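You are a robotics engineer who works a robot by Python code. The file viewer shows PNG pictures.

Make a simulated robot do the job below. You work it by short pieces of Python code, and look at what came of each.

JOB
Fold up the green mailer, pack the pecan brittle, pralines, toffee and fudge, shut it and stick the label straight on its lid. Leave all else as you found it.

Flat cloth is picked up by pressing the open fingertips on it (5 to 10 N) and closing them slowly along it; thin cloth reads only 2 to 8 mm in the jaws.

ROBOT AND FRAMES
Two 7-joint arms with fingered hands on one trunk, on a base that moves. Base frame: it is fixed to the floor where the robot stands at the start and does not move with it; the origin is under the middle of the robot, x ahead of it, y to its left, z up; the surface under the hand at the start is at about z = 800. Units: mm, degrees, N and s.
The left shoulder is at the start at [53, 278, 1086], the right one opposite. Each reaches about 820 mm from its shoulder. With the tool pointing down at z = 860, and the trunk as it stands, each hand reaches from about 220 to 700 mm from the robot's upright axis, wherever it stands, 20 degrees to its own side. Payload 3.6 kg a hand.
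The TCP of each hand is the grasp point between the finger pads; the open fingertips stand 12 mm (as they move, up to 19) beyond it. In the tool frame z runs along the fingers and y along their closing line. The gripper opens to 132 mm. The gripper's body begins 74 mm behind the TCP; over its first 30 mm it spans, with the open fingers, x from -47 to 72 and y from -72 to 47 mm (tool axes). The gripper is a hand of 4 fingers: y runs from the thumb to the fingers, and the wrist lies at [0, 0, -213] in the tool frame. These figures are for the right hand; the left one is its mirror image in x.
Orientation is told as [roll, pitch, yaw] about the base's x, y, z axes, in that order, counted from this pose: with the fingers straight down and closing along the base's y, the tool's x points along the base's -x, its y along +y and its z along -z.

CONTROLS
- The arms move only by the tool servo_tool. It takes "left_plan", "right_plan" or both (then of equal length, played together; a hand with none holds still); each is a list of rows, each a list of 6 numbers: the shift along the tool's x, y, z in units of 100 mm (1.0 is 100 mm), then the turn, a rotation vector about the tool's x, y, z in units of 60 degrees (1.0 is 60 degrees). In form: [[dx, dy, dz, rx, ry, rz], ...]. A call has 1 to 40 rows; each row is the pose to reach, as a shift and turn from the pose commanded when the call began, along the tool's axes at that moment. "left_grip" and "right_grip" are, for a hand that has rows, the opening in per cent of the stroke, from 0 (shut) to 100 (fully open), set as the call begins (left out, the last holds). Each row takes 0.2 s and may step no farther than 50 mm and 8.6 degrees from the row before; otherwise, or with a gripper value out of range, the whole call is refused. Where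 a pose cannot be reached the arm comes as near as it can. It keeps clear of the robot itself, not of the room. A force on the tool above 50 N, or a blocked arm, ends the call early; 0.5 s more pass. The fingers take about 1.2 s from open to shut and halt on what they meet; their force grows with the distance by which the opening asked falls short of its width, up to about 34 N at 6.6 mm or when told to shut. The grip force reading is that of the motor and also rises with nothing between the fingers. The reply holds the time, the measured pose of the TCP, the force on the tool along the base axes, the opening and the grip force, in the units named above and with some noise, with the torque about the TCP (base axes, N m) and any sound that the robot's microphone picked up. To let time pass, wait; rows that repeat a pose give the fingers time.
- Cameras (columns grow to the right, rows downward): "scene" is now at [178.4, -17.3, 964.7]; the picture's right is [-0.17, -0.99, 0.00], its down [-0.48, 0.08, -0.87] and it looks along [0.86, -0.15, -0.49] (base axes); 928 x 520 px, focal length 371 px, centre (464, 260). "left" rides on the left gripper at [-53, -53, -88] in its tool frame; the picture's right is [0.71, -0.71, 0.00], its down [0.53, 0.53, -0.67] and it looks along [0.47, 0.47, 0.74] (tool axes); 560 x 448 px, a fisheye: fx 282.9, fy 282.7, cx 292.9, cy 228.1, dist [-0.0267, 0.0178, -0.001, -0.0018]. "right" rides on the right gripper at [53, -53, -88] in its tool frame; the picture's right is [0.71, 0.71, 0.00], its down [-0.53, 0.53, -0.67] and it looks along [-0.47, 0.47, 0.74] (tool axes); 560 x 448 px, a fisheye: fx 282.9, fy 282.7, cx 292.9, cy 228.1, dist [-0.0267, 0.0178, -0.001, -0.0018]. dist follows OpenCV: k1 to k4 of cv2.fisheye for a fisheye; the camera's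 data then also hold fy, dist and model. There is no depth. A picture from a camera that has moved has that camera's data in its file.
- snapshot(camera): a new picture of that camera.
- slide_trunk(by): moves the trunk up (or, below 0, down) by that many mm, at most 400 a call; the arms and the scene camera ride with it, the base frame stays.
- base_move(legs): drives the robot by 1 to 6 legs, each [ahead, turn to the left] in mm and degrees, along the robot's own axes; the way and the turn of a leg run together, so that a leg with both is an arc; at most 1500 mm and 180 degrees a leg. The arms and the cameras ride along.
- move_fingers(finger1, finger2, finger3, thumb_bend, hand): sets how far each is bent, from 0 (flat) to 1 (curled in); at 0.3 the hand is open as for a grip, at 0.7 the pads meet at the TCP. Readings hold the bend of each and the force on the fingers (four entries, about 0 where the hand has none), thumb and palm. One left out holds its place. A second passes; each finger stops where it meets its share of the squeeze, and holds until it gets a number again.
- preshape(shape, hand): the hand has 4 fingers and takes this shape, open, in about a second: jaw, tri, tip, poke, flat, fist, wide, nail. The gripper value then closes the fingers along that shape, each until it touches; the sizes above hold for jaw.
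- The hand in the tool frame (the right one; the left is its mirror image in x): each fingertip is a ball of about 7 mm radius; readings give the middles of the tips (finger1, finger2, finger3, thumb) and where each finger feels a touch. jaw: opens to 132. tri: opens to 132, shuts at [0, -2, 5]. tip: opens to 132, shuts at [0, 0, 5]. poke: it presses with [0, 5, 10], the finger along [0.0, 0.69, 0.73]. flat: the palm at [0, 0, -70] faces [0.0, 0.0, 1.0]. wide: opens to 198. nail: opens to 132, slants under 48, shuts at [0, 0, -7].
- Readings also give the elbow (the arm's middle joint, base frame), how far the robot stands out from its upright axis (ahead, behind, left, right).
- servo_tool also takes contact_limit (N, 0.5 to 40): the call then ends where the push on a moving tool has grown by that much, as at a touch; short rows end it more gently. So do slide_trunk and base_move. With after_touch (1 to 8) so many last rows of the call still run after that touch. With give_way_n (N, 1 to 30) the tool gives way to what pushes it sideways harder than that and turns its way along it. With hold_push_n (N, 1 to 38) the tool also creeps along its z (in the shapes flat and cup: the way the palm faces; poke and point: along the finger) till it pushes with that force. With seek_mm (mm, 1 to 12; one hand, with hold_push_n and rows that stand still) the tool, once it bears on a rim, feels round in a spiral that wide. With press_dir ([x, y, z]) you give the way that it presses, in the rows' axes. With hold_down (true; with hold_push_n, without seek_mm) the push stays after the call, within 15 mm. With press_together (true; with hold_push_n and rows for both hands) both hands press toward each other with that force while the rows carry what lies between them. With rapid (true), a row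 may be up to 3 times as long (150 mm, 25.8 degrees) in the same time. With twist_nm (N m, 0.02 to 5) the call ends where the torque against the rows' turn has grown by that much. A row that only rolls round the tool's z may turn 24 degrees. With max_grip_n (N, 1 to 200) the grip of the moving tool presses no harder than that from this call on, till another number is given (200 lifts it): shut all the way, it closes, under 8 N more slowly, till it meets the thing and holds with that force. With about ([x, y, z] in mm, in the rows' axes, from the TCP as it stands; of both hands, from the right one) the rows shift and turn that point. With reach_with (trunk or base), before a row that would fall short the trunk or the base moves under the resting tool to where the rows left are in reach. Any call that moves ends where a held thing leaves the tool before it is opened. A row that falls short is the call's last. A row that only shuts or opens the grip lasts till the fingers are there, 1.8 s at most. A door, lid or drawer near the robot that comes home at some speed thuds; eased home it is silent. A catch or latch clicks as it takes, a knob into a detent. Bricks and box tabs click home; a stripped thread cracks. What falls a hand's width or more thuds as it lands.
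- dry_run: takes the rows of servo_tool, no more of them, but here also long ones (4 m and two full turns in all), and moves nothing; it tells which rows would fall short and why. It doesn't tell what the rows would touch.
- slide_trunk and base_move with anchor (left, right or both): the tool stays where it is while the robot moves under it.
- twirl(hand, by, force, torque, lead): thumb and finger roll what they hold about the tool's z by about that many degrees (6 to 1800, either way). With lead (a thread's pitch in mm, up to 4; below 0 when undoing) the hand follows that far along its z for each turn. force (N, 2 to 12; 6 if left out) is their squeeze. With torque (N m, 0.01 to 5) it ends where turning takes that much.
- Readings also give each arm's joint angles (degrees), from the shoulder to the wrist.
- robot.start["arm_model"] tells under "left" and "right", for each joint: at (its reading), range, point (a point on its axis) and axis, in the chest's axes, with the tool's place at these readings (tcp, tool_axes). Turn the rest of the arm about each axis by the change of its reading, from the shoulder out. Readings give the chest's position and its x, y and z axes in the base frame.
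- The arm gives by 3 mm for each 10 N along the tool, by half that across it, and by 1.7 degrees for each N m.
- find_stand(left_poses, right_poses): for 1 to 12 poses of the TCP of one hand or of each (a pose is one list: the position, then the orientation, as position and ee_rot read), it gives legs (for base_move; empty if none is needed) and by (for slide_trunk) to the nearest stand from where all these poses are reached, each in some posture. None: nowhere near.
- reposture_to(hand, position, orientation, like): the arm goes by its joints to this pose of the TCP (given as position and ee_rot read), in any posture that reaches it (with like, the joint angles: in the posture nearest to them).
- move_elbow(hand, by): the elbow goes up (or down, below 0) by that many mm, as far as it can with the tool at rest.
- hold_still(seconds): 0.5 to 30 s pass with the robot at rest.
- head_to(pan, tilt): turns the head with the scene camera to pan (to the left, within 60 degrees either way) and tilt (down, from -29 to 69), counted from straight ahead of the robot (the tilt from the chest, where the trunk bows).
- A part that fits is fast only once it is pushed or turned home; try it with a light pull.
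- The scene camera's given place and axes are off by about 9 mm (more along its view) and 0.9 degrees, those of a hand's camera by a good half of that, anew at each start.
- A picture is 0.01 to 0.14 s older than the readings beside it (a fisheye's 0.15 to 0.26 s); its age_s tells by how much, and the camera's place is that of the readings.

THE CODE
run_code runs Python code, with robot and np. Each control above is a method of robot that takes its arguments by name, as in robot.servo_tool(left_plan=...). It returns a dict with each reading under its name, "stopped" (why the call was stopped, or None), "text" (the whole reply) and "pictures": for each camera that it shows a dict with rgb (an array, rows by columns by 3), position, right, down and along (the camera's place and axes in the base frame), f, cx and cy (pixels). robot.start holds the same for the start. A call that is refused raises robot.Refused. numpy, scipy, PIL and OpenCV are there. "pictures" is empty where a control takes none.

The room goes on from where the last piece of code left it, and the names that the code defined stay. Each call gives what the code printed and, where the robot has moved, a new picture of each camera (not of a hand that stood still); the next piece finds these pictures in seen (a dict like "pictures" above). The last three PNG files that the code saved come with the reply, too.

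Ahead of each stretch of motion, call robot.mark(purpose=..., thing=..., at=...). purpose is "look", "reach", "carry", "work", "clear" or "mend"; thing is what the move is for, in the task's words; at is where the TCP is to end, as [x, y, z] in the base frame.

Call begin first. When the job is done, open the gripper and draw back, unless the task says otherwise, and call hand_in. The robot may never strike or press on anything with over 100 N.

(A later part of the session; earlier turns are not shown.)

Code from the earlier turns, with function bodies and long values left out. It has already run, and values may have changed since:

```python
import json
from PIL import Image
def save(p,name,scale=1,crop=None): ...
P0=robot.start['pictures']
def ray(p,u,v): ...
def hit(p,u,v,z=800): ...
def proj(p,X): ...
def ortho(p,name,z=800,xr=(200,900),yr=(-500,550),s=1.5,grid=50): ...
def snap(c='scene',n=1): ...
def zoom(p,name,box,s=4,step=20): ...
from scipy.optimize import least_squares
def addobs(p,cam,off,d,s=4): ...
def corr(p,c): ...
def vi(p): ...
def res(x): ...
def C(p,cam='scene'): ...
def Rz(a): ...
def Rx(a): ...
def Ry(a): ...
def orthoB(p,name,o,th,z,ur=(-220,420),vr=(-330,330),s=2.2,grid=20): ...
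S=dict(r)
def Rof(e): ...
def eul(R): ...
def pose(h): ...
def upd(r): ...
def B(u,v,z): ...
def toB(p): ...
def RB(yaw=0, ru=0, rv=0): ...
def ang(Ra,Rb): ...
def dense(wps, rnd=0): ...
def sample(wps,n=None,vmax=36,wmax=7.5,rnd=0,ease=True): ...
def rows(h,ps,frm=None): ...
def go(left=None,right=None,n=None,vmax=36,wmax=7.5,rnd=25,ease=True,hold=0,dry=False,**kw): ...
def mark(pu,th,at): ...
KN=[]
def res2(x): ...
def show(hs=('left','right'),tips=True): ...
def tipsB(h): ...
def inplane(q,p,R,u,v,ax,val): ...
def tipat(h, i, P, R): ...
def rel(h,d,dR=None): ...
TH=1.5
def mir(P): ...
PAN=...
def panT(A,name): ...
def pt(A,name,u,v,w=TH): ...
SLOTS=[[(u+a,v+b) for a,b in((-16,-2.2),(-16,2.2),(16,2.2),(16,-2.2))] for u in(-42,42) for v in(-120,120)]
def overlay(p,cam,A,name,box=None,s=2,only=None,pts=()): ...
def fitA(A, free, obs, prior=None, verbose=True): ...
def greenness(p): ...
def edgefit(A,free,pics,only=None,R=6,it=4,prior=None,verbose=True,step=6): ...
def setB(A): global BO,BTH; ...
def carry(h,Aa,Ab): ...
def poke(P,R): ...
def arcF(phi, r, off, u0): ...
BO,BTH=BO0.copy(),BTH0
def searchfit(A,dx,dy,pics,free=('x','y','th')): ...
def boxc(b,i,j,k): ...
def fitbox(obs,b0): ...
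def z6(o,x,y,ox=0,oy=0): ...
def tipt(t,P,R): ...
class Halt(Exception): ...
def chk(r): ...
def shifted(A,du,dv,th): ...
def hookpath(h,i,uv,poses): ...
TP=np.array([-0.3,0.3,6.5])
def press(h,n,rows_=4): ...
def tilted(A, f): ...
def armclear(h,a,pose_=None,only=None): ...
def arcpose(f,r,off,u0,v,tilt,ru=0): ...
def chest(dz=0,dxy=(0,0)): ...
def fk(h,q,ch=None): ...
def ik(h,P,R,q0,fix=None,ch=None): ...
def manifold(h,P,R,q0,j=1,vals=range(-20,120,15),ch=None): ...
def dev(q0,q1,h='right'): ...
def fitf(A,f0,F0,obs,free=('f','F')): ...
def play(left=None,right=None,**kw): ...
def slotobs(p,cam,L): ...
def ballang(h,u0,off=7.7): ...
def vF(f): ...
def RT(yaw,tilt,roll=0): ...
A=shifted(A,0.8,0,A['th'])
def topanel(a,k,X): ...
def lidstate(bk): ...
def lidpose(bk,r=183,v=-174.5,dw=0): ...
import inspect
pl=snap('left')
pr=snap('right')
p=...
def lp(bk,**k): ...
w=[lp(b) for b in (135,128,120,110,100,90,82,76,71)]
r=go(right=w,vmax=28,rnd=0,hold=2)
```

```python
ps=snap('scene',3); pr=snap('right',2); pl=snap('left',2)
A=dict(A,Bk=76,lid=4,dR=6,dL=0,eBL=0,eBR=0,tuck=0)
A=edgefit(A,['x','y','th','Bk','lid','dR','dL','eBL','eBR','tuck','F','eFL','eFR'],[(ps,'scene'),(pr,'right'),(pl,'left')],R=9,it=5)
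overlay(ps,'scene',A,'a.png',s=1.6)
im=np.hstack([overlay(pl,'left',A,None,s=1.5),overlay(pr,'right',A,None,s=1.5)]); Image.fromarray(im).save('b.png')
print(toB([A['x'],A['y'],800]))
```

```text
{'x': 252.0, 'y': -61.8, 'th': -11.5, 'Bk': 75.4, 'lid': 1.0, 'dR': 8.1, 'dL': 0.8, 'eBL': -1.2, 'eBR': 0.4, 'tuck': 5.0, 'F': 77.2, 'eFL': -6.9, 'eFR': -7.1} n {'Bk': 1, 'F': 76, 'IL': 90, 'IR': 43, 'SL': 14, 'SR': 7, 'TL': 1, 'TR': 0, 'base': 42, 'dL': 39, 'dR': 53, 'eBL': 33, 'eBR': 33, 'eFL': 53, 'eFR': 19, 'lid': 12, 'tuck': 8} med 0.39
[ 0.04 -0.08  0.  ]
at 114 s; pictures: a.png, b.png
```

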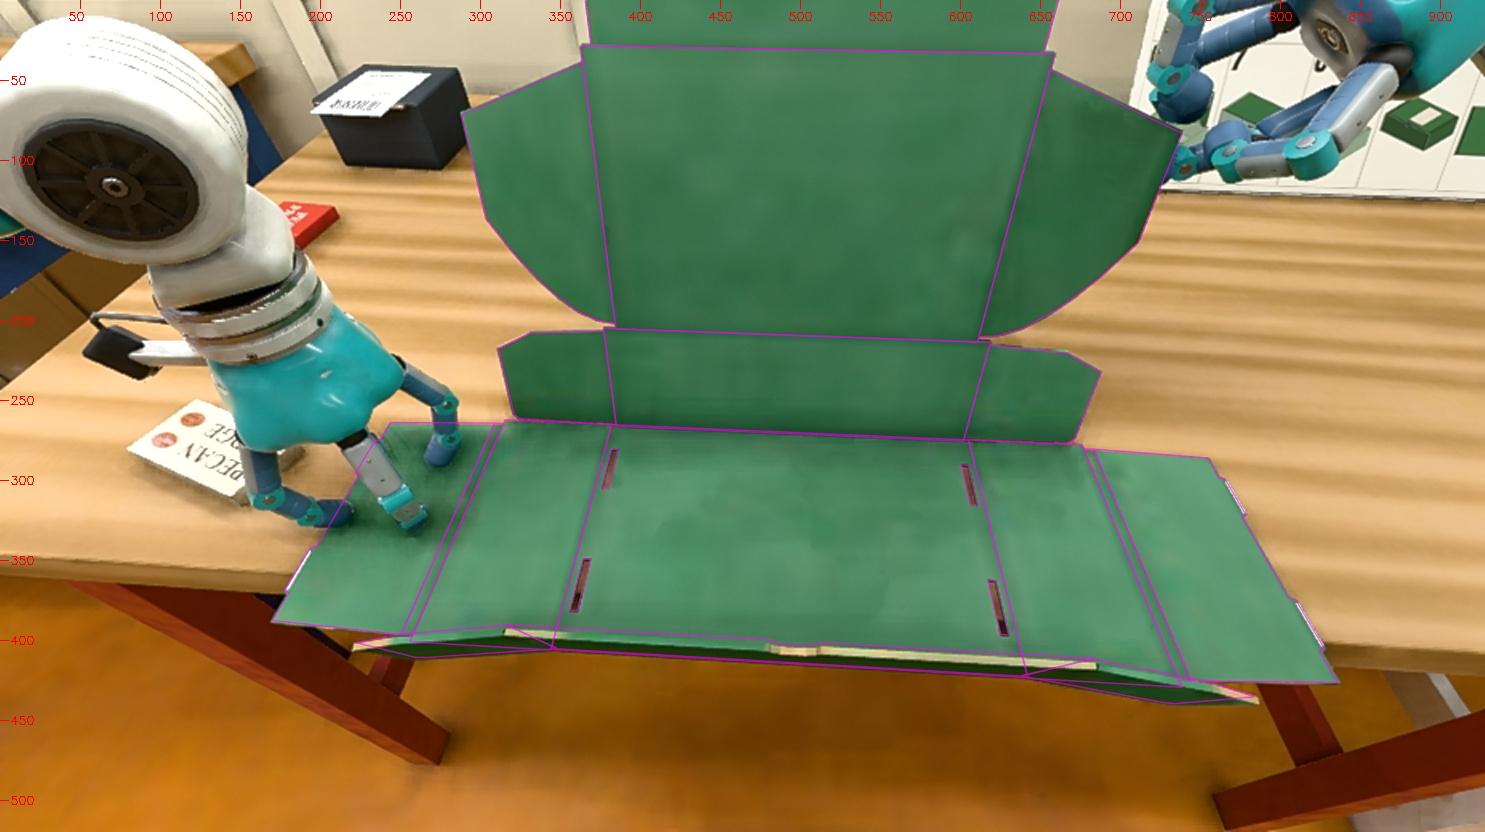

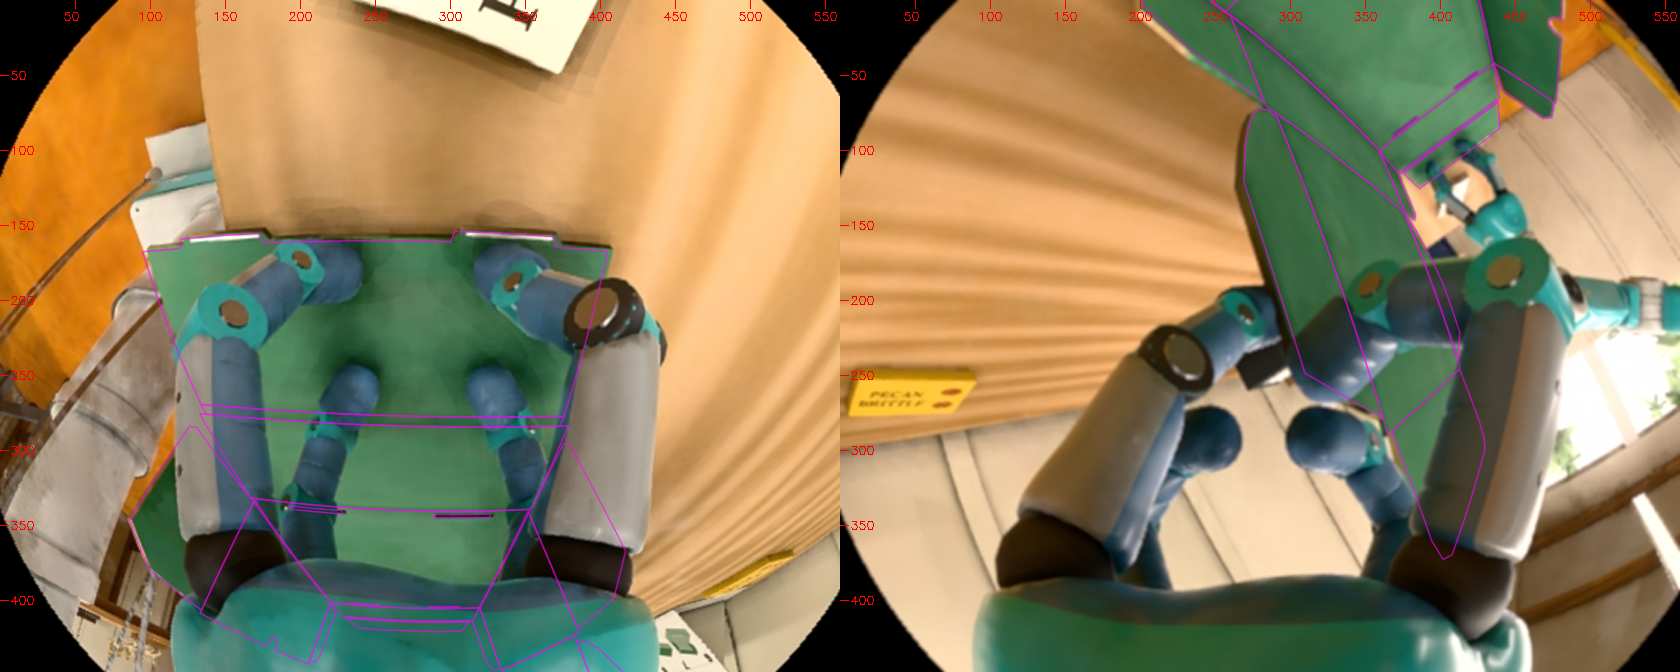

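```python
print(KN); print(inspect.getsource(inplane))
im1=zoom(ps,'a.png',(110,170,310,350),5,10)
im2=zoom(ps,'b.png',(700,0,928,130),5,10)
print(P0.keys()); 
Image.fromarray(np.hstack([zoom(P0['left'],None,(0,0,560,448),1.6,50),zoom(pl,None,(0,0,560,448),1.6,50)])).save('c.png')
```

```text
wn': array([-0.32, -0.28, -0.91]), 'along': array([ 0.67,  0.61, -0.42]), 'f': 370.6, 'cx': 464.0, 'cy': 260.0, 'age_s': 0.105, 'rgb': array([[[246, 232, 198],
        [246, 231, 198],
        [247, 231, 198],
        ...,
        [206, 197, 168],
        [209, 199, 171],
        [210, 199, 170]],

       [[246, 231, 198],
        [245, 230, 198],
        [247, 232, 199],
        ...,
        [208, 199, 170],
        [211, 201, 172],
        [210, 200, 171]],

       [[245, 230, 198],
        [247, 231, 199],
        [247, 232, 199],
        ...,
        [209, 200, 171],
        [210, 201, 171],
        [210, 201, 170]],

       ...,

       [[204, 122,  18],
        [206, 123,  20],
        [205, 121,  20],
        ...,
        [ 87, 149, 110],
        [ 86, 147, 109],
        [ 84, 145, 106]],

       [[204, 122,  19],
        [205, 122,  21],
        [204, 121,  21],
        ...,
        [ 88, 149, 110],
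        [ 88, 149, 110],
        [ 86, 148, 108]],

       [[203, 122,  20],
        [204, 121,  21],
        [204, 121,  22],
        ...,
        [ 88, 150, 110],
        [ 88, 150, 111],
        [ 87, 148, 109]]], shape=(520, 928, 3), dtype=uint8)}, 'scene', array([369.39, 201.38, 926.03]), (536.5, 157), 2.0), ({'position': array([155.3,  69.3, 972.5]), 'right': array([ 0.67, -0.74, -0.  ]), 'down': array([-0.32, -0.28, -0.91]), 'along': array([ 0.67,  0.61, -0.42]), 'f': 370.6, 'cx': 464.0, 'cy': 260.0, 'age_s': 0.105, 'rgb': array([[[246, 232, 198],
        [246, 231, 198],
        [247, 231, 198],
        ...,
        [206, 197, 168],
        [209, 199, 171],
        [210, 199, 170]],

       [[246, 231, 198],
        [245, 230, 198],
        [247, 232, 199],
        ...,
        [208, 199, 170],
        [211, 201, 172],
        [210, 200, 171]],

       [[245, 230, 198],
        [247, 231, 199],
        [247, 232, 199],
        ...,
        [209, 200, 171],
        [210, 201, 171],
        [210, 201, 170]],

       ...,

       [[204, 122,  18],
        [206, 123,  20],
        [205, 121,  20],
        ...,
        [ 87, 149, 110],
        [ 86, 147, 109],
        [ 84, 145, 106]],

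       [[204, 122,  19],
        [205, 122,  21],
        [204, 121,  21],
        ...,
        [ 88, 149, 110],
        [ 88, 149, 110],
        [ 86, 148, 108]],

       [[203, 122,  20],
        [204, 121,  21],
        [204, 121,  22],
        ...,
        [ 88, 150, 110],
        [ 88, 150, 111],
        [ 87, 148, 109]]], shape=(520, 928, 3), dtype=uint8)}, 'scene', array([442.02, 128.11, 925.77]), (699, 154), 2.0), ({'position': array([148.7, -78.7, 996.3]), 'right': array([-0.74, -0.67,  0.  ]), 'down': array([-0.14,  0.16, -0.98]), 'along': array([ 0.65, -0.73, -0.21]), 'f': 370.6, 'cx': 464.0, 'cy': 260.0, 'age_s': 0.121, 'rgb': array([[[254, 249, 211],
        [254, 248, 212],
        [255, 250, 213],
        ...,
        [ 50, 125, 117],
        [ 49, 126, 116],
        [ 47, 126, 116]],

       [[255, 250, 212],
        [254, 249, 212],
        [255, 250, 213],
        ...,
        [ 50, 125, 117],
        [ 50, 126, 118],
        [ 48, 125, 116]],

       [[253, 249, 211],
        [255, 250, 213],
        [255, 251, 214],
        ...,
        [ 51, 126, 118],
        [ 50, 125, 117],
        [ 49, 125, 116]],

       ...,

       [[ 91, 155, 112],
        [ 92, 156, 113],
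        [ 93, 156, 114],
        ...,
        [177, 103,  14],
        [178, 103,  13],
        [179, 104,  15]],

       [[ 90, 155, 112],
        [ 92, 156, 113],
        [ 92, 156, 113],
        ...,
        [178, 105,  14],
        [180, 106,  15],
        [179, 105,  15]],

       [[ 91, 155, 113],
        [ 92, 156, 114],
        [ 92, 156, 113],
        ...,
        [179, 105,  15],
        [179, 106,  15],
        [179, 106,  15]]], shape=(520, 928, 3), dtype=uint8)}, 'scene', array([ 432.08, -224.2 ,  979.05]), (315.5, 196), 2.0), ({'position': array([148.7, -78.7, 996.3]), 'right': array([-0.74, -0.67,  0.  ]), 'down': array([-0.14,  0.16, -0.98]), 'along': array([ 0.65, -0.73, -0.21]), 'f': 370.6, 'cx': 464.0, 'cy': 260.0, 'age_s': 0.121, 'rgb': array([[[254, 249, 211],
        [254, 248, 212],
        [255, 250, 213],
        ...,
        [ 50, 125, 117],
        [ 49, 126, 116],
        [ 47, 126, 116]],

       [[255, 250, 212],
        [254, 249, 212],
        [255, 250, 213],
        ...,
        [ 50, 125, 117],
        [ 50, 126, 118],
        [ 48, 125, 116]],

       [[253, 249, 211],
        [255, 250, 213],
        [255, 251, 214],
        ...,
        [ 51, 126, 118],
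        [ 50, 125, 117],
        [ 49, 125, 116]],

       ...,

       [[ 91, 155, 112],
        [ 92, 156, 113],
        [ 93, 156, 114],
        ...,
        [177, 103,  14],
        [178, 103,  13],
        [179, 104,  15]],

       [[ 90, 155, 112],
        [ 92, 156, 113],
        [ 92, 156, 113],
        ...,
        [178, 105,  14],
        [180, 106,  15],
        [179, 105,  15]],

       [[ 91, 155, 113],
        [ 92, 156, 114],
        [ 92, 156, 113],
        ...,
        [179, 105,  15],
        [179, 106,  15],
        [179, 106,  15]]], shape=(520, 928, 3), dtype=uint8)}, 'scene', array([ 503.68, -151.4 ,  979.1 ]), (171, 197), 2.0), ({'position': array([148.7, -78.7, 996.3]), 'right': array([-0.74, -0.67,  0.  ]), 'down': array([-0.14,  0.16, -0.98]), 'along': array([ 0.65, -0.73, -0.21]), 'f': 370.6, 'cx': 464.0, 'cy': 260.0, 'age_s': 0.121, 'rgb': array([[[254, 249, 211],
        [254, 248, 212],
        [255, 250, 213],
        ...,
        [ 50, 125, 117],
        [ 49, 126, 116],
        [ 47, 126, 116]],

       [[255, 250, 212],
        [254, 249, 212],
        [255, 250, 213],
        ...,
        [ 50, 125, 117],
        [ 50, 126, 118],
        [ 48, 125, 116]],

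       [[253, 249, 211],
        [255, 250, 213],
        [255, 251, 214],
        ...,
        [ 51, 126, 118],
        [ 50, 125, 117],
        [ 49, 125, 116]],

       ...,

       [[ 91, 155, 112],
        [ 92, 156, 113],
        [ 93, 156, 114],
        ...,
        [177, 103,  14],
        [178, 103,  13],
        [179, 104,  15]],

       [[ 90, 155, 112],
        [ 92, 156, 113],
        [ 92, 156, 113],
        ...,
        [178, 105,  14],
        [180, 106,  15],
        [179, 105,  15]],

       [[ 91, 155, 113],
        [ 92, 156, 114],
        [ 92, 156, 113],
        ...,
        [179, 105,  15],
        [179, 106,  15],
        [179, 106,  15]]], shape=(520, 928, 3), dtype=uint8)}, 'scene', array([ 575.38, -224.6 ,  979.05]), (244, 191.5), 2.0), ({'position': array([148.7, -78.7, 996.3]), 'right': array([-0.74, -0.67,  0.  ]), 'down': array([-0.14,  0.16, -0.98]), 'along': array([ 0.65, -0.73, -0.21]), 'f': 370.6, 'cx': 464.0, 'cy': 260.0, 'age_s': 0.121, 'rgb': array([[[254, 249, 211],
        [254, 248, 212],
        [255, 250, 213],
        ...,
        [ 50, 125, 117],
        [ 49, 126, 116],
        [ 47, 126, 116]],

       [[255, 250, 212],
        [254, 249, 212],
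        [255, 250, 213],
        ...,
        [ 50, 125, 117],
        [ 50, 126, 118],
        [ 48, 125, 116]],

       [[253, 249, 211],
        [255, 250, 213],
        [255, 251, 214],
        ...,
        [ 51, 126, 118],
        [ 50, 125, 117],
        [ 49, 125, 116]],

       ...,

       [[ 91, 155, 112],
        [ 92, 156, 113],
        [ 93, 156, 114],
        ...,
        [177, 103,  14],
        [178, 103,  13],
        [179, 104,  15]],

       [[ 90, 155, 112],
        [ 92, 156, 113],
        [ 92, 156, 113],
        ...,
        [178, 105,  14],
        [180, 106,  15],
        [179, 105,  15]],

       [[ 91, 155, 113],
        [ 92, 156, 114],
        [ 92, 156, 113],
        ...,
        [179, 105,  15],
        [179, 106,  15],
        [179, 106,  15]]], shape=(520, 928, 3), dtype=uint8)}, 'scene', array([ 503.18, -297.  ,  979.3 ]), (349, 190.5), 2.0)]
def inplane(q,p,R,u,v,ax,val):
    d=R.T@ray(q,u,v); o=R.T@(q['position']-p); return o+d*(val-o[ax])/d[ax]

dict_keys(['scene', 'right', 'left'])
at 114 s; pictures: a.png, b.png, c.png
```

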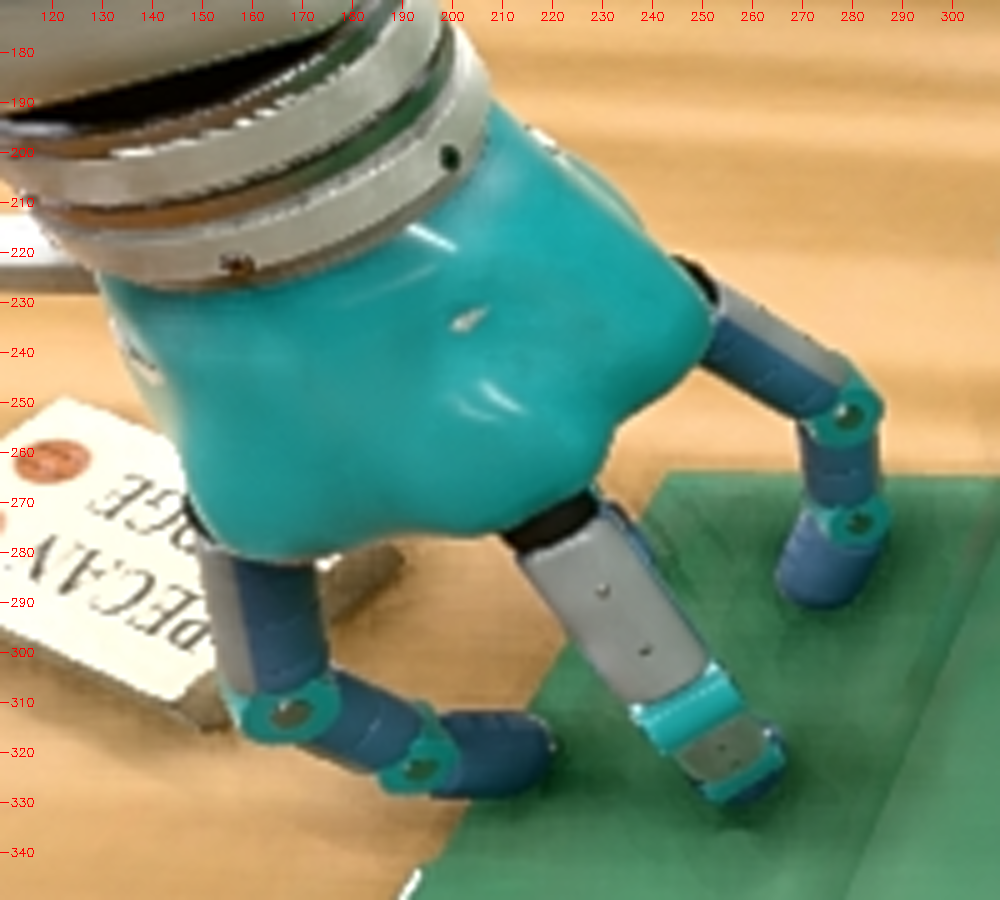

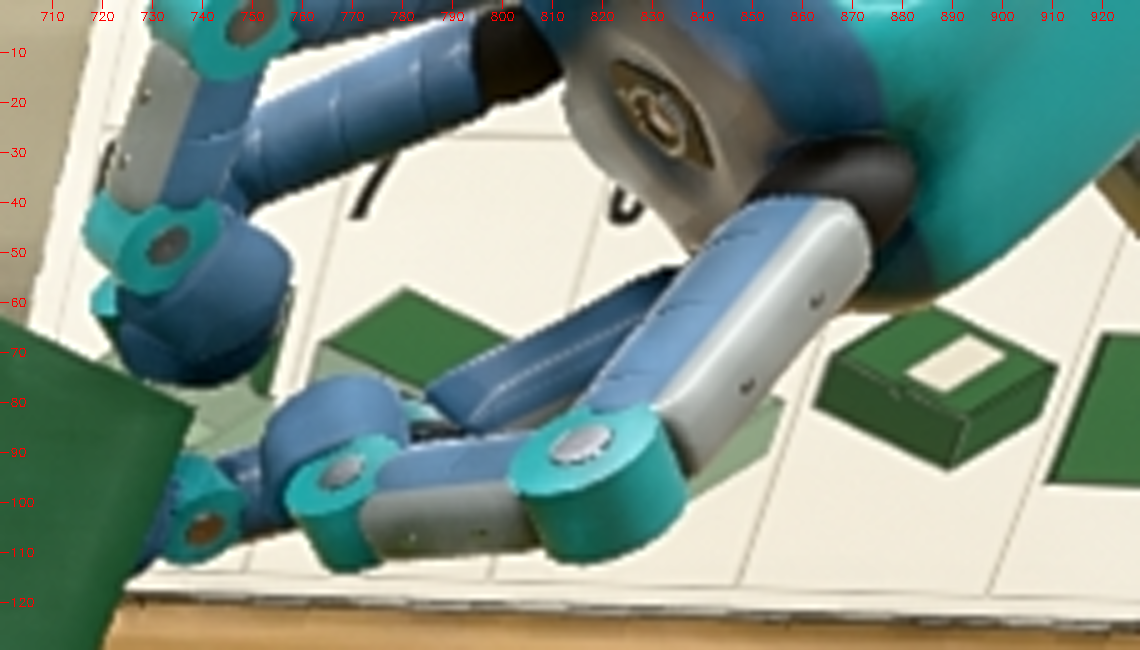

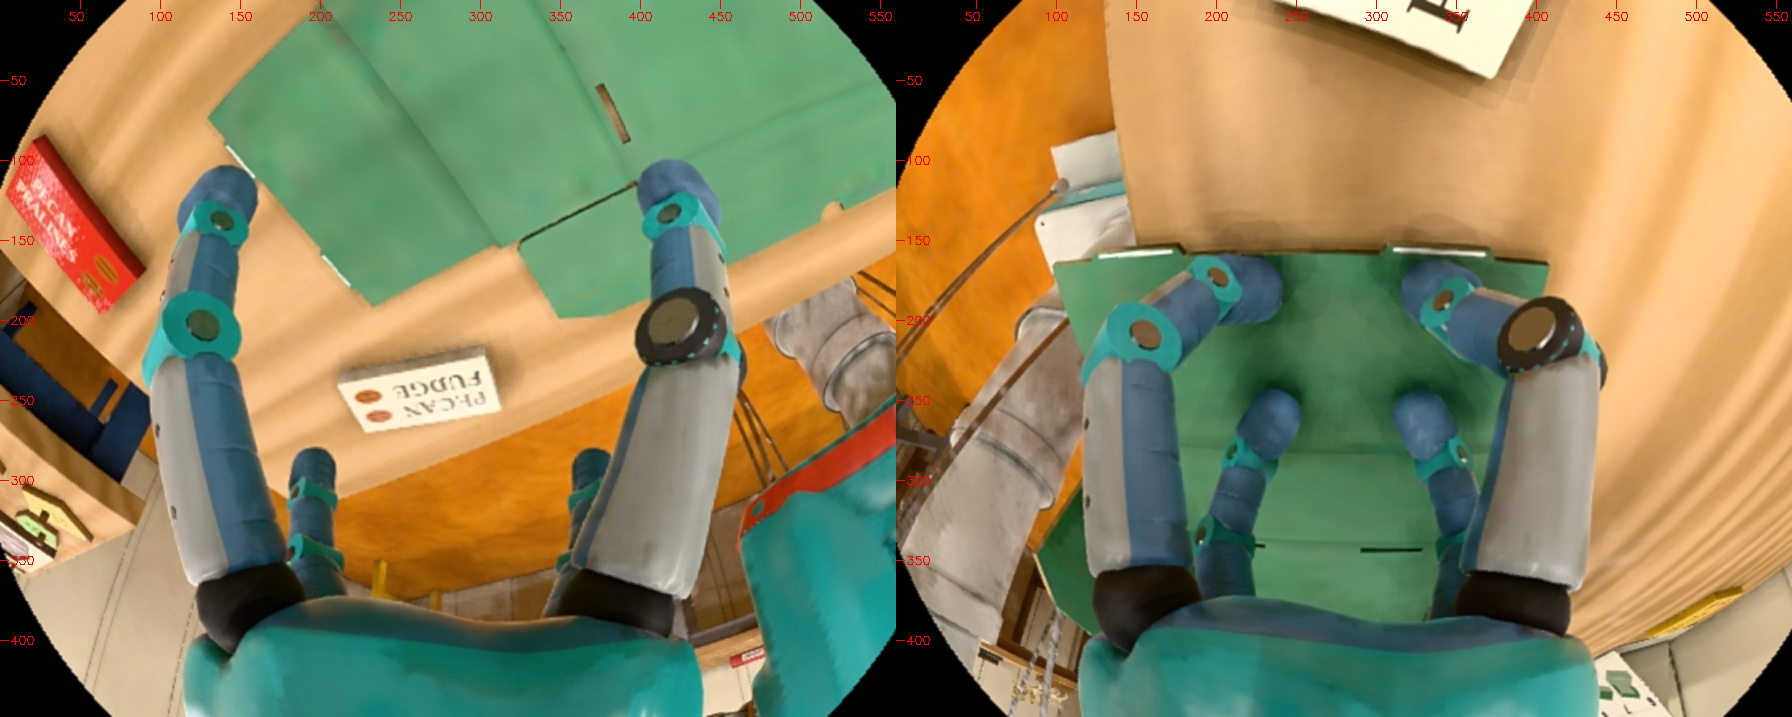

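```python
pL,RL_=pose('left')
q=C(pl,'left')
for off in (-6,-7.5):
  print('grip36',[inplane(q,pL,RL_,u,v,1,off).round(1) for u,v in ((200.5,172.5),(155.5,208),(155,375))])
p0=np.array(robot.start['left_position']); R0_=Rof(robot.start['left_ee_rot']); q=C(P0['left'],'left')
print('open',[inplane(q,p0,R0_,u,v,1,-7).round(1) for u,v in ((138,137.5),(126.5,202.5),(155,375))])
pR,RR_=pose('right'); q=C(pr,'right')
print('poke f1',[inplane(q,pR,RR_,u,v,1,-7).round(1) for u,v in ((354,190),(443,180),(415,375))])
print('poke th',[inplane(q,pR,RR_,u,v,0,7).round(1) for u,v in ((268,208),(222,239),(145,375))])
q=C(ps,'scene')
print('scene L',[inplane(q,pL,RL_,u,v,1,7).round(1) for u,v in ((193,322.5),(167.5,312.5),(281,274),(279,252.5))])
print('scene R',[inplane(q,pR,RR_,u,v,1,7).round(1) for u,v in ((768.5,94),(816,88.5),(866,33))],[inplane(q,pR,RR_,u,v,0,7).round(1) for u,v in ((740.5,105),(733,48),(750,4))])
```

```text
grip36 [array([-44.5,  -6. ,  -3.2]), array([-52. ,  -6. , -31.4]), array([-37.6,  -6. , -74.4])]
grip36 [array([-44.8,  -7.5,  -5.5]), array([-52.1,  -7.5, -32.9]), array([-38. ,  -7.5, -74.8])]
open [array([-68.8,  -7. , -13.4]), array([-58.9,  -7. , -38.6]), array([-38.2,  -7. , -74.2])]
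poke f1 [array([ 36.,  -7., -21.]), array([ 58.6,  -7. , -38.9]), array([ 39.1,  -7. , -75.6])]
poke th [array([  7. , -15.3, -11.1]), array([  7. , -29.3, -36.5]), array([  7. , -38.5, -76.3])]
scene L [array([-45.7,   7. ,  -9.7]), array([-53.8,   7. , -35.2]), array([41.2,  7. , -9. ]), array([ 49.7,   7. , -36.1])]
scene R [array([ 38.1,   7. , -22.9]), array([ 59.4,   7. , -41. ]), array([ 39.2,   7. , -76.6])] [array([  7. , -12.7,  -9.9]), array([  7. ,  36.7, -22.7]), array([  7. ,  57.4, -41.1])]
at 114 s; pictures: none, as the robot has not moved
```

```python
from matplotlib.path import Path as MPath
```

```text
Traceback (most recent call last):
  File "code62", line 1, in <module>
    from matplotlib.path import Path as MPath
ModuleNotFoundError: No module named 'matplotlib'
at 114 s; pictures: none, as the robot has not moved
```

```python
from functools import lru_cache
@lru_cache(None)
def fchain(r,z):
    def ch(q):
        a=np.radians([q[0],q[0]-q[1],q[0]-1.7*q[1]]); P=[np.array([36.,-80.])]
        for L,x in zip((48,28,18.6),a): P.append(P[-1]+L*np.array([np.sin(x),np.cos(x)]))
        return np.array(P)
    s=least_squares(lambda q:ch(q)[-1]-[r,z],[20,40],bounds=([-40,0],[90,120])); return ch(s.x)
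def shape_tips(sh):
    if sh=='poke': return [(19,-27)]*3+[(-0.3,6.3)]
    if sh=='wide': return [(106,-19)]*4
    if isinstance(sh,(list,tuple)): return sh
    return [(round(7+0.66*sh,1),5)]*4
def handpts(h,sh):
    sx=1 if h=='right' else -1
    D=[np.array([sx,0]),np.array([0,1]),np.array([-sx,0]),np.array([0,-1])]; O=[]
    for i,(d,t) in enumerate(zip(D,shape_tips(sh))):
        c=fchain(*t)
        for j,(n,rad) in enumerate(((6,8.5),(4,8),(3,7.3))):
            for s_ in np.linspace(0,1,n,endpoint=False):
                x=c[j]+(c[j+1]-c[j])*s_; O.append((*(d*x[0]),x[1],rad,f'f{i}l{j}'))
        O.append((*(d*t[0]),t[1],7,f'tip{i}'))
    for a in np.arange(0,360,30):
        for z in(-82,-100): O.append((32*np.cos(np.radians(a)),32*np.sin(np.radians(a)),z,12,'palm'))
    O.append((0,0,-90,20,'palm'))
    for z in(-125,-150,-180): O.append((0,0,z,44,'body'))
    O.append((0,0,-213,60,'wrist'))
    O+= [(sx*58,-58,-98,18,'cam'),(sx*62,-62,-110,16,'cam'),(sx*42,-42,-120,14,'cam')]
    return np.array([o[:3] for o in O],float),np.array([o[3] for o in O],float),[o[4] for o in O]
def polyd(P,X):
    P=np.array(P,float); Q=np.roll(P,-1,0); d=Q-P; x=X[:,None,:2]-P[None]
    t=np.clip((x*d).sum(2)/(d*d).sum(1),0,1); e=np.linalg.norm(x-t[...,None]*d,axis=2).min(1)
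    cr=((P[None,:,1]>X[:,None,1])!=(Q[None,:,1]>X[:,None,1]))&(X[:,None,0]<P[None,:,0]+(X[:,None,1]-P[None,:,1])*d[None,:,0]/(d[None,:,1]+1e-12))
    e[cr.sum(1)%2==1]=0
    return np.hypot(e,X[:,2]-TH/2)-1
def tabled(W):
    ed=(0.22*W[:,1]+216.7-W[:,0])*0.977; dz=np.maximum(W[:,2]-800,760-W[:,2])
    return np.where((ed>0)&(dz>0),np.hypot(ed,dz),np.maximum(ed,dz))
def clear(h,ps_,sh,a,skip=(),n=3,other=None):
    X,r,nm=handpts(h,sh); p,R=ps_; W=p+X@R.T; out=[]
    for k in list(PAN)+['table']+(['other'] if other else []):
        if k=='table': d=tabled(W)-r
        elif k=='other':
            X2,r2,_=handpts(other[0],other[2]); W2=other[1][0]+X2@other[1][1].T; d=(np.linalg.norm(W[:,None]-W2[None],axis=2)-r2[None]).min(1)-r
        else:
            T=panT(a,k); d=polyd(PAN[k][2],(W-T[:3,3])@T[:3,:3])-r
        for i,m in enumerate(nm):
            if any((m.startswith(s0) and k==s1) for s0,s1 in skip): d[i]=999
        i=d.argmin(); out.append((round(float(d[i]),1),k,nm[i]))
    return sorted(out)[:n]
setB(A)
for g in (0,36,100): print(g,fchain(7+0.66*g,5).round(0).tolist())
print(fchain(19,-27).round(0).tolist(),fchain(-0.3,6.3).round(0).tolist(),fchain(106,-19).round(0).tolist())
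def earball(a,k,rho,hh,off=8):
    su=1 if k[1]=='B' else -1; sv=1 if k[2]=='L' else -1
    return pt(a,k,su*(80.3+hh),sv*(123.3+rho),TH/2-off)
def earstate(k,th,lean=14):
    w='Bk' if k[1]=='B' else 'F'
    return dict(A,**{k:th,w:A[w]+lean*np.cos(np.radians(th))*np.clip((th-A[k])/20,0,1)})
Lhold=(B(15,60,14),RB(135))
def earBR(th,rho=58,hh=52):
    a=earstate('eBR',th); yaw=np.interp(th,[0,60,140],[8,0,-42]); tilt=np.interp(th,[0,60,140],[60,55,40])
    return poke(earball(a,'eBR',rho,hh),RT(yaw,tilt)),a
for th in (-8,0,10,20,40,60,80,100,120,140):
    ps_,a=earBR(th); print(th,round(a['Bk']),toB(ps_[0]+ps_[1]@TP).round(0),clear('right',ps_,'poke',a,skip=[('tip3','eBR')],other=('left',Lhold,50),n=4))
```

```text
0 [[36.0, -80.0], [34.0, -32.0], [21.0, -8.0], [7.0, 5.0]]
36 [[36.0, -80.0], [52.0, -35.0], [44.0, -8.0], [31.0, 5.0]]
100 [[36.0, -80.0], [63.0, -40.0], [71.0, -14.0], [73.0, 5.0]]
[[36.0, -80.0], [59.0, -38.0], [37.0, -21.0], [19.0, -27.0]] [[36.0, -80.0], [23.0, -34.0], [11.0, -9.0], [-0.0, 6.0]] [[36.0, -80.0], [77.0, -55.0], [96.0, -35.0], [106.0, -19.0]]
-8 75 [ 109. -180.   47.] [(-0.5, 'eBR', 'f3l2'), (9.2, 'dR', 'f1l1'), (30.8, 'table', 'cam'), (32.8, 'IR', 'cam')]
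0 75 [ 101. -181.   49.] [(0.4, 'eBR', 'f3l2'), (8.8, 'dR', 'f1l1'), (32.8, 'table', 'cam'), (34.2, 'IR', 'cam')]
10 82 [  85. -182.   53.] [(1.3, 'eBR', 'f3l2'), (7.6, 'dR', 'f1l1'), (38.1, 'table', 'cam'), (38.9, 'IR', 'cam')]
20 88 [  69. -181.   53.] [(2.2, 'eBR', 'f3l2'), (5.9, 'dR', 'f1l1'), (40.3, 'table', 'cam'), (40.7, 'IR', 'cam')]
40 86 [  53. -173.   55.] [(3.8, 'eBR', 'f3l2'), (18.6, 'dR', 'f1l1'), (44.2, 'IR', 'cam'), (45.0, 'SR', 'f3l2')]
60 82 [  41. -159.   58.] [(5.1, 'eBR', 'f3l2'), (32.8, 'dR', 'f2l1'), (49.2, 'SR', 'f3l2'), (50.8, 'IR', 'cam')]
80 78 [  37. -141.   63.] [(5.5, 'eBR', 'f3l2'), (24.5, 'dR', 'f2l1'), (45.4, 'Bk', 'f2l2'), (52.4, 'lid', 'f2l2')]
100 73 [  40. -121.   68.] [(5.9, 'eBR', 'f3l2'), (19.7, 'dR', 'f2l1'), (40.3, 'Bk', 'f2l2'), (41.8, 'eFR', 'cam')]
120 68 [  49. -101.   69.] [(6.0, 'eBR', 'f3l2'), (21.2, 'dR', 'f2l1'), (34.3, 'eFR', 'cam'), (35.4, 'Bk', 'f2l1')]
140 65 [ 63. -84.  66.] [(6.1, 'eBR', 'f3l2'), (22.3, 'dR', 'f2l1'), (29.4, 'Bk', 'f2l1'), (30.7, 'lid', 'f2l1')]
at 114 s; pictures: none, as the robot has not moved
```

```python
def pathclear(h,wps,sh,a,skip=(),other=None,rnd=25,n=14,start=None,k=2):
    for i,ps_ in enumerate(sample([start or pose(h)]+list(wps),n,rnd=rnd,ease=False)):
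        print(' ',i,toB(ps_[0]).round(0),clear(h,ps_,sh,a,skip,k,other))
def earBR(th,rho=58,hh=52):
    a=earstate('eBR',th); yaw=np.interp(th,[0,60,140],[15,0,-42]); tilt=np.interp(th,[0,60,140],[60,55,40])
    return poke(earball(a,'eBR',rho,hh),RT(yaw,tilt)),a
Rw=[poke(B(132,-192,150),RT(4,47)),poke(B(124,-188,70),RT(14,58)),earBR(-9)[0]]
Lw=[(B(19,250,30),RB(135)),(B(15,66,32),RB(135)),(B(15,60,17),RB(135))]
pathclear('right',Rw,'poke',A); pathclear('left',Lw,50,A,n=6)
print(go(left=Lw,right=Rw,dry=True))
print(go(right=Rw+[earBR(t)[0] for t in range(0,141,10)],dry=True))
```

```text
0 [ 127. -183.  174.] [(4.0, 'dR', 'f1l2'), (44.5, 'lid', 'f1l1')]
  1 [ 129. -189.  166.] [(1.3, 'dR', 'f1l2'), (50.2, 'lid', 'f1l1')]
  2 [ 130. -192.  156.] [(1.4, 'dR', 'f1l1'), (54.9, 'lid', 'f1l1')]
  3 [ 130. -195.  146.] [(1.9, 'dR', 'f1l1'), (59.1, 'lid', 'f1l1')]
  4 [ 130. -196.  136.] [(1.8, 'dR', 'f1l1'), (62.0, 'lid', 'f1l1')]
  5 [ 130. -196.  126.] [(1.8, 'dR', 'f1l1'), (55.4, 'eBR', 'tip3')]
  6 [ 129. -195.  116.] [(3.8, 'dR', 'f1l1'), (46.8, 'eBR', 'tip3')]
  7 [ 128. -195.  106.] [(5.8, 'dR', 'f1l1'), (38.8, 'eBR', 'tip3')]
  8 [ 127. -195.   96.] [(7.8, 'dR', 'f1l1'), (31.5, 'eBR', 'tip3')]
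  9 [ 125. -194.   86.] [(9.1, 'dR', 'f1l1'), (24.8, 'eBR', 'tip3')]
  10 [ 123. -192.   76.] [(9.2, 'dR', 'f1l1'), (18.6, 'eBR', 'tip3')]
  11 [ 120. -191.   67.] [(9.3, 'dR', 'f1l1'), (14.4, 'eBR', 'tip3')]
  12 [ 116. -188.   58.] [(9.5, 'dR', 'f1l1'), (11.9, 'eBR', 'tip3')]
  13 [ 111. -185.   50.] [(7.3, 'eBR', 'f0l2'), (9.7, 'dR', 'f1l1')]
  0 [ 19. 228.  30.] [(16.4, 'IL', 'tip0'), (16.4, 'SL', 'tip1')]
  1 [ 18. 193.  31.] [(16.9, 'IL', 'tip0'), (16.9, 'SL', 'tip1')]
  2 [ 17. 158.  31.] [(17.2, 'SL', 'tip0'), (17.4, 'base', 'tip1')]
  3 [ 16. 123.  31.] [(17.6, 'SL', 'tip0'), (17.6, 'base', 'tip1')]
  4 [15. 88. 32.] [(17.9, 'base', 'tip0'), (19.7, 'table', 'tip0')]
  5 [15. 60. 17.] [(3.2, 'base', 'tip0'), (5.0, 'table', 'tip0')]
every row is in reach
left fingertips at the last pose, as now bent (base frame): [[260.0, 23.0, 794.0], [252.0, -19.0, 794.0], [294.0, -27.0, 794.0], [303.0, 15.0, 795.0]]
right fingertips at the last pose, as now bent (base frame): [[306.0, -290.0, 864.0], [325.0, -280.0, 880.0], [344.0, -288.0, 864.0], [323.0, -261.0, 847.0]]
every row is in reach
right fingertips at the last pose, as now bent (base frame): [[268.0, -155.0, 892.0], [291.0, -162.0, 905.0], [291.0, -186.0, 892.0], [296.0, -158.0, 867.0]]
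at 114 s; pictures: scene
```

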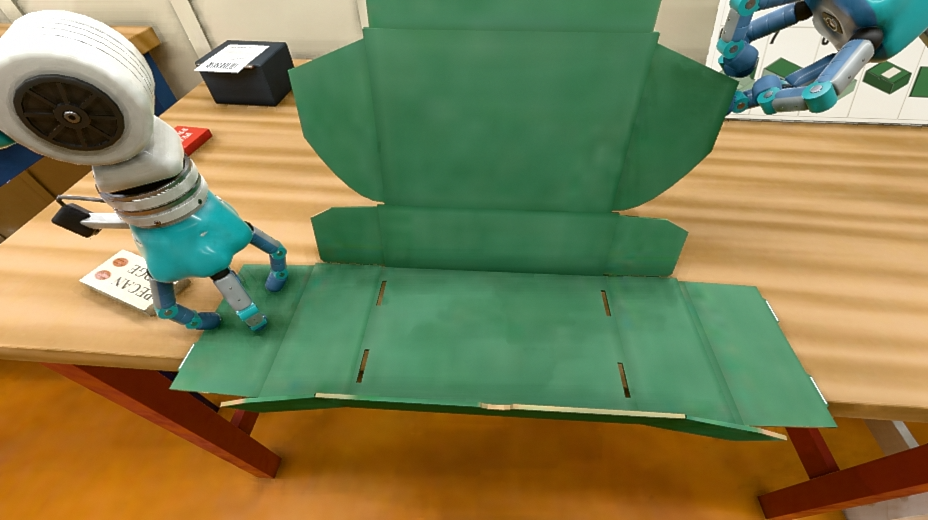

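```python
import re
def cmd(h):
    t=robot.dry_run(**{h+'_plan':[[0,0,0,0,0,0]]})['text']
    T=np.array(json.loads(re.search(h+r' fingertips at the last pose[^\[]*(\[\[.*?\]\])',t).group(1)))
    p,R=pose(h); M=p+np.array(S[h+'_fingertips'])@R.T; d=(T-M).mean(0)
    return (p+d,R) if np.linalg.norm(d)>1.5 else (p,R)
def go(left=None,right=None,n=None,vmax=36,wmax=7.5,rnd=25,ease=True,hold=0,dry=False,**kw):
    frm={h:cmd(h) for h,w in(('left',left),('right',right)) if w is not None}
    W={h:[frm[h]]+list(w) for h,w in(('left',left),('right',right)) if w is not None}
    n=n or max(sample(w,'need',vmax,wmax,rnd,ease) for w in W.values())
    PS={h:sample(w,n,vmax,wmax,rnd,ease) for h,w in W.items()}
    PS={h:ps+[ps[-1]]*hold for h,ps in PS.items()}
    if dry: 
        return robot.dry_run(**{h+'_plan':rows(h,ps[::max(1,int(np.ceil(len(ps)/39)))]+[ps[-1]],frm[h]) for h,ps in PS.items()})['text']
    N=n+hold; k=int(np.ceil(N/40)); m=int(np.ceil(N/k))
    for i in range(0,N,m):
        r=upd(robot.servo_tool(**{h+'_plan':rows(h,ps[i:i+m],frm[h]) for h,ps in PS.items()},**kw))
        frm={h:ps[min(i+m,N)-1] for h,ps in PS.items()}
        if r['stopped']: break
    return r
print(toB(cmd('left')[0]),toB(cmd('right')[0]))
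Rw=[poke(B(134,-202,160),RT(4,47)),poke(B(128,-198,75),RT(14,58)),earBR(-9)[0]]
Lw=[(B(19,256,42),RB(135)),(B(15,66,38),RB(135)),(B(15,60,19),RB(135))]
pathclear('right',Rw,'poke',A,n=8,k=1)
for x in sample([cmd('left')]+Lw,12,rnd=14): print(toB(x[0]).round(0),end=' ')
print(go(left=Lw,right=Rw,dry=True,rnd=14))
```

```text
[ 14.98 259.69  -0.68] [ 125.09 -177.44  182.  ]
  0 [ 130. -193.  172.] [(8.1, 'dR', 'f1l2')]
  1 [ 133. -203.  156.] [(8.4, 'dR', 'f1l2')]
  2 [ 133. -206.  137.] [(10.2, 'dR', 'f1l1')]
  3 [ 131. -205.  118.] [(12.3, 'dR', 'f1l1')]
  4 [ 130. -204.   99.] [(16.2, 'dR', 'f1l1')]
  5 [ 127. -201.   81.] [(16.6, 'dR', 'f1l1')]
  6 [ 120. -194.   64.] [(12.9, 'dR', 'f1l1')]
  7 [ 111. -185.   50.] [(7.3, 'eBR', 'f0l2')]
[ 16. 259.   8.] [ 18. 257.  26.] [ 19. 243.  42.] [ 18. 219.  41.] [ 18. 195.  41.] [ 17. 172.  40.] [ 17. 148.  40.] [ 16. 124.  39.] [ 16. 101.  39.] [15. 77. 38.] [15. 63. 27.] [15. 60. 19.] every row is in reach
left fingertips at the last pose, as now bent (base frame): [[262.0, 19.0, 812.0], [255.0, -23.0, 812.0], [297.0, -31.0, 812.0], [306.0, 11.0, 813.0]]
right fingertips at the last pose, as now bent (base frame): [[306.0, -290.0, 864.0], [325.0, -280.0, 880.0], [344.0, -288.0, 864.0], [323.0, -261.0, 847.0]]
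at 114 s; pictures: scene
```

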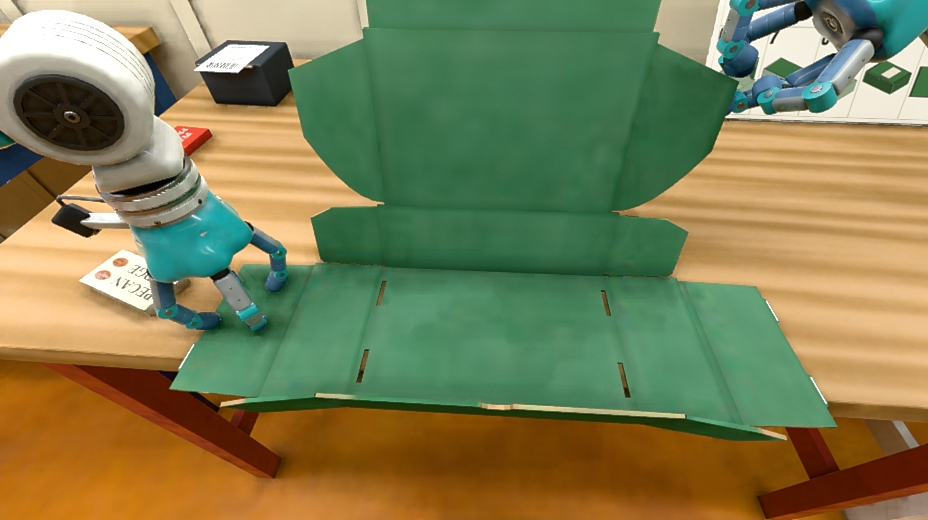

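```python
mark('reach','mailer floor (hold) and back right ear',Rw[-1][0])
chk(go(left=Lw,right=Rw,rnd=14,left_grip=58,vmax=30))
show(tips=False)
mark('work','hold the mailer down',B(15,60,14))
press('left',24,5); show()
```

```text
t 117.1 stopped None
left B [16.6 61.  16.8] eulB [ -0.4  -0.3 135.5] F_B [-1.3 -0.2 -0.3] T [-0.01  0.01  0.01] open 77.0 gf 0.0 ff [0.0, 0.0, 0.1, 0.1, 0.0, 0.1]
right B [ 113.5 -185.    50.2] eulB [59.9 -0.1 15. ] F_B [ 0.2  0.2 -0.6] T [-0.03 -0.02 -0.02] open 0.0 gf 0.0 ff [0.0, 0.0, 0.0, 0.1, 0.1, 0.0]
t 118.6 stopped None
left B [17.2 60.1 14.6] eulB [  0.1  -0.1 135.4] F_B [-0.3  3.8 24.5] T [-0.21  0.36  0.02] open 76.6 gf 0.1 ff [8.1, 8.8, 7.0, 0.0, 0.3, 0.0]
   tipsB [[-15.4, 92.8, 9.8], [-14.1, 27.9, 9.9], [49.7, 28.9, 9.8], [48.9, 91.2, 9.2]] j [52.8, 15.3, -75.3, 80.7, -125.3, 80.3, 116.8]
right B [ 114.  -185.9   49.6] eulB [59.9 -0.2 15. ] F_B [-0.5 -1.  -0.2] T [-0.04  0.02 -0.04] open 0.0 gf 0.1 ff [0.1, 0.1, 0.0, 0.1, 0.2, 0.0]
   tipsB [[101.5, -213.5, 63.3], [117.7, -199.6, 78.8], [138.1, -203.5, 63.8], [112.7, -181.2, 46.9]] j [42.7, 37.9, -58.4, 45.5, 132.3, -75.4, -114.2]
   | left_mean force: [0.65, 2.75, 19.03] | left_touch: [[-46.7, 0.0, 11.3], [-0.5, 46.0, 13.0], [45.3, 0.1, 12.5], -] | right_mean force: [0.1, 0.02, 0.05]
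at 119 s; pictures: scene, right, left
```

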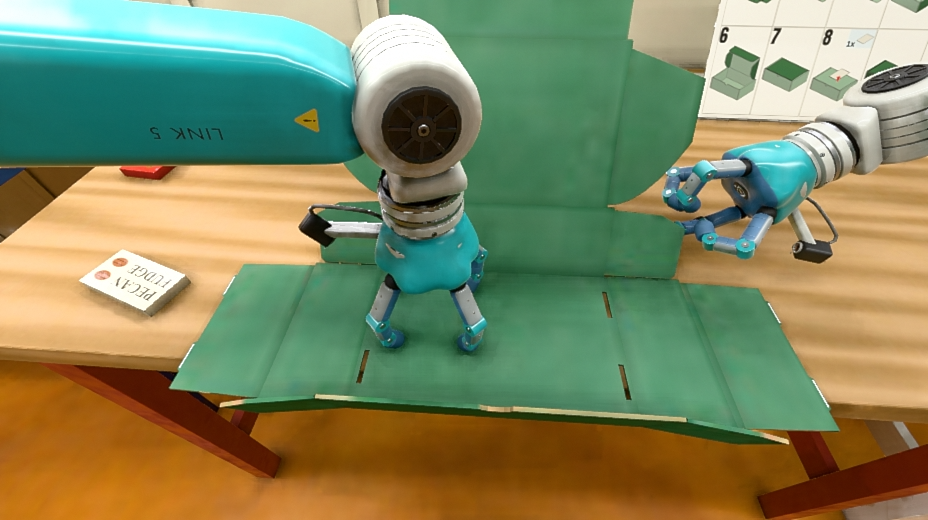

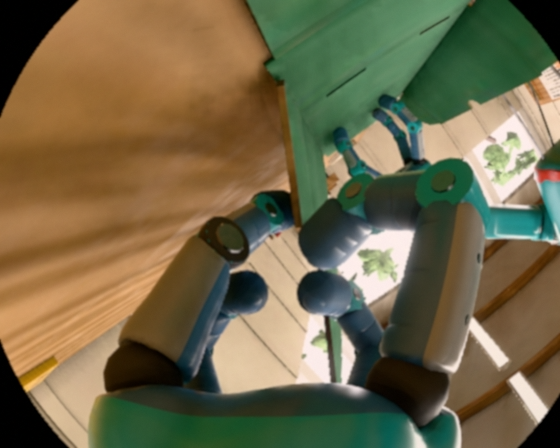

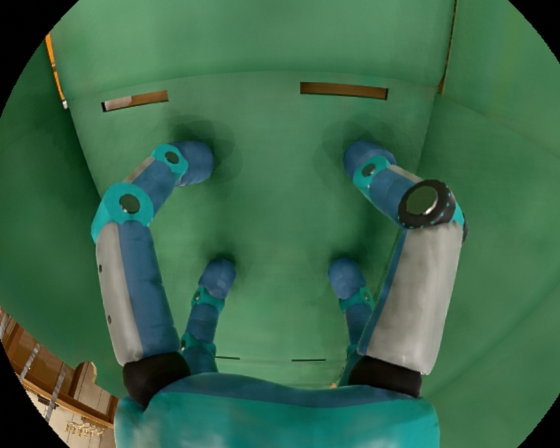

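```python
def look3(n=2): return [(snap('scene',n),'scene'),(snap('right',n),'right'),(snap('left',n),'left')]
def ov3(V,a,only=None,box=(200,0,928,520),s=2):
    overlay(V[0][0],'scene',a,'a.png',box=box,s=s,only=only)
    im=np.hstack([overlay(V[2][0],'left',a,None,s=1.5,only=only),overlay(V[1][0],'right',a,None,s=1.5,only=only)]); Image.fromarray(im).save('b.png')
V=look3()
A=edgefit(A,['x','y','th','Bk','lid','dR','eBR','F','eFR'],V,R=6,it=4); print(toB([A['x'],A['y'],800])); setB(A)
w=[earBR(t)[0] for t in list(range(0,131,10))+[136]]
mark('work','fold the back right ear in',w[-1][0])
chk(go(right=w,vmax=14,rnd=0,hold=3)); show()
V=look3()
a=edgefit(dict(A,Bk=68,eBR=135),['Bk','eBR','lid'],V,R=9,it=5,prior={'Bk':30,'eBR':30}); ov3(V,a)
```

```text
{'x': 251.1, 'y': -61.6, 'th': -11.8, 'Bk': 60.8, 'lid': 1.8, 'dR': 4.0, 'eBR': 3.1, 'F': 75.8, 'eFR': -6.8} n {'Bk': 11, 'F': 103, 'IL': 66, 'IR': 47, 'SL': 26, 'SR': 16, 'TL': 13, 'TR': 0, 'base': 41, 'dL': 7, 'dR': 18, 'eBL': 36, 'eBR': 30, 'eFL': 38, 'eFR': 27, 'lid': 3, 'tuck': 0} med 0.42
[-0.88  0.02  0.  ]
t 123.3 stopped None
left B [17.4 60.2 15.1] eulB [  0.2   0.  135.8] F_B [-0.6  5.2 24.1] T [-0.22  0.23  0.07] open 76.6 gf 0.0 ff [7.5, 7.9, 8.0, 0.0, 0.1, 0.0]
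   tipsB [[-14.8, 91.3, 10.2], [-13.7, 27.8, 10.5], [50.2, 29.2, 10.4], [48.9, 91.6, 9.6]] j [52.8, 15.4, -75.2, 81.0, -125.2, 80.4, 116.9]
right B [ 75.4 -90.1  75.4] eulB [ 40.4   0.2 -39.9] F_B [-0.7 -1.5  0.7] T [-0.    0.02 -0.03] open 0.0 gf 0.0 ff [0.0, 0.0, 0.0, 0.0, 0.6, 0.1]
   tipsB [[49.6, -91.3, 96.3], [73.3, -93.1, 107.7], [78.8, -115.4, 96.4], [77.8, -88.0, 71.5]] j [91.3, 33.9, -138.4, 109.9, 161.4, 34.6, -46.2]
   | left_mean force: [0.37, 3.9, 23.23] | left_touch: [[-46.3, -0.1, 13.4], [-0.7, 46.3, 12.5], [45.3, -0.2, 13.5], -] | right_mean force: [-0.19, -0.16, 0.38] | right_touch: [-, -, -, [3.7, -0.3, 13.2]]
{'Bk': 53.0, 'eBR': 135.0, 'lid': -1.8} n {'Bk': 14, 'F': 65, 'IL': 60, 'IR': 40, 'SL': 14, 'SR': 33, 'TL': 0, 'TR': 1, 'base': 41, 'dL': 10, 'dR': 23, 'eBL': 18, 'eBR': 14, 'eFL': 28, 'eFR': 23, 'lid': 3, 'tuck': 9} med 0.42
at 123 s; pictures: scene, right, a.png, b.png
```

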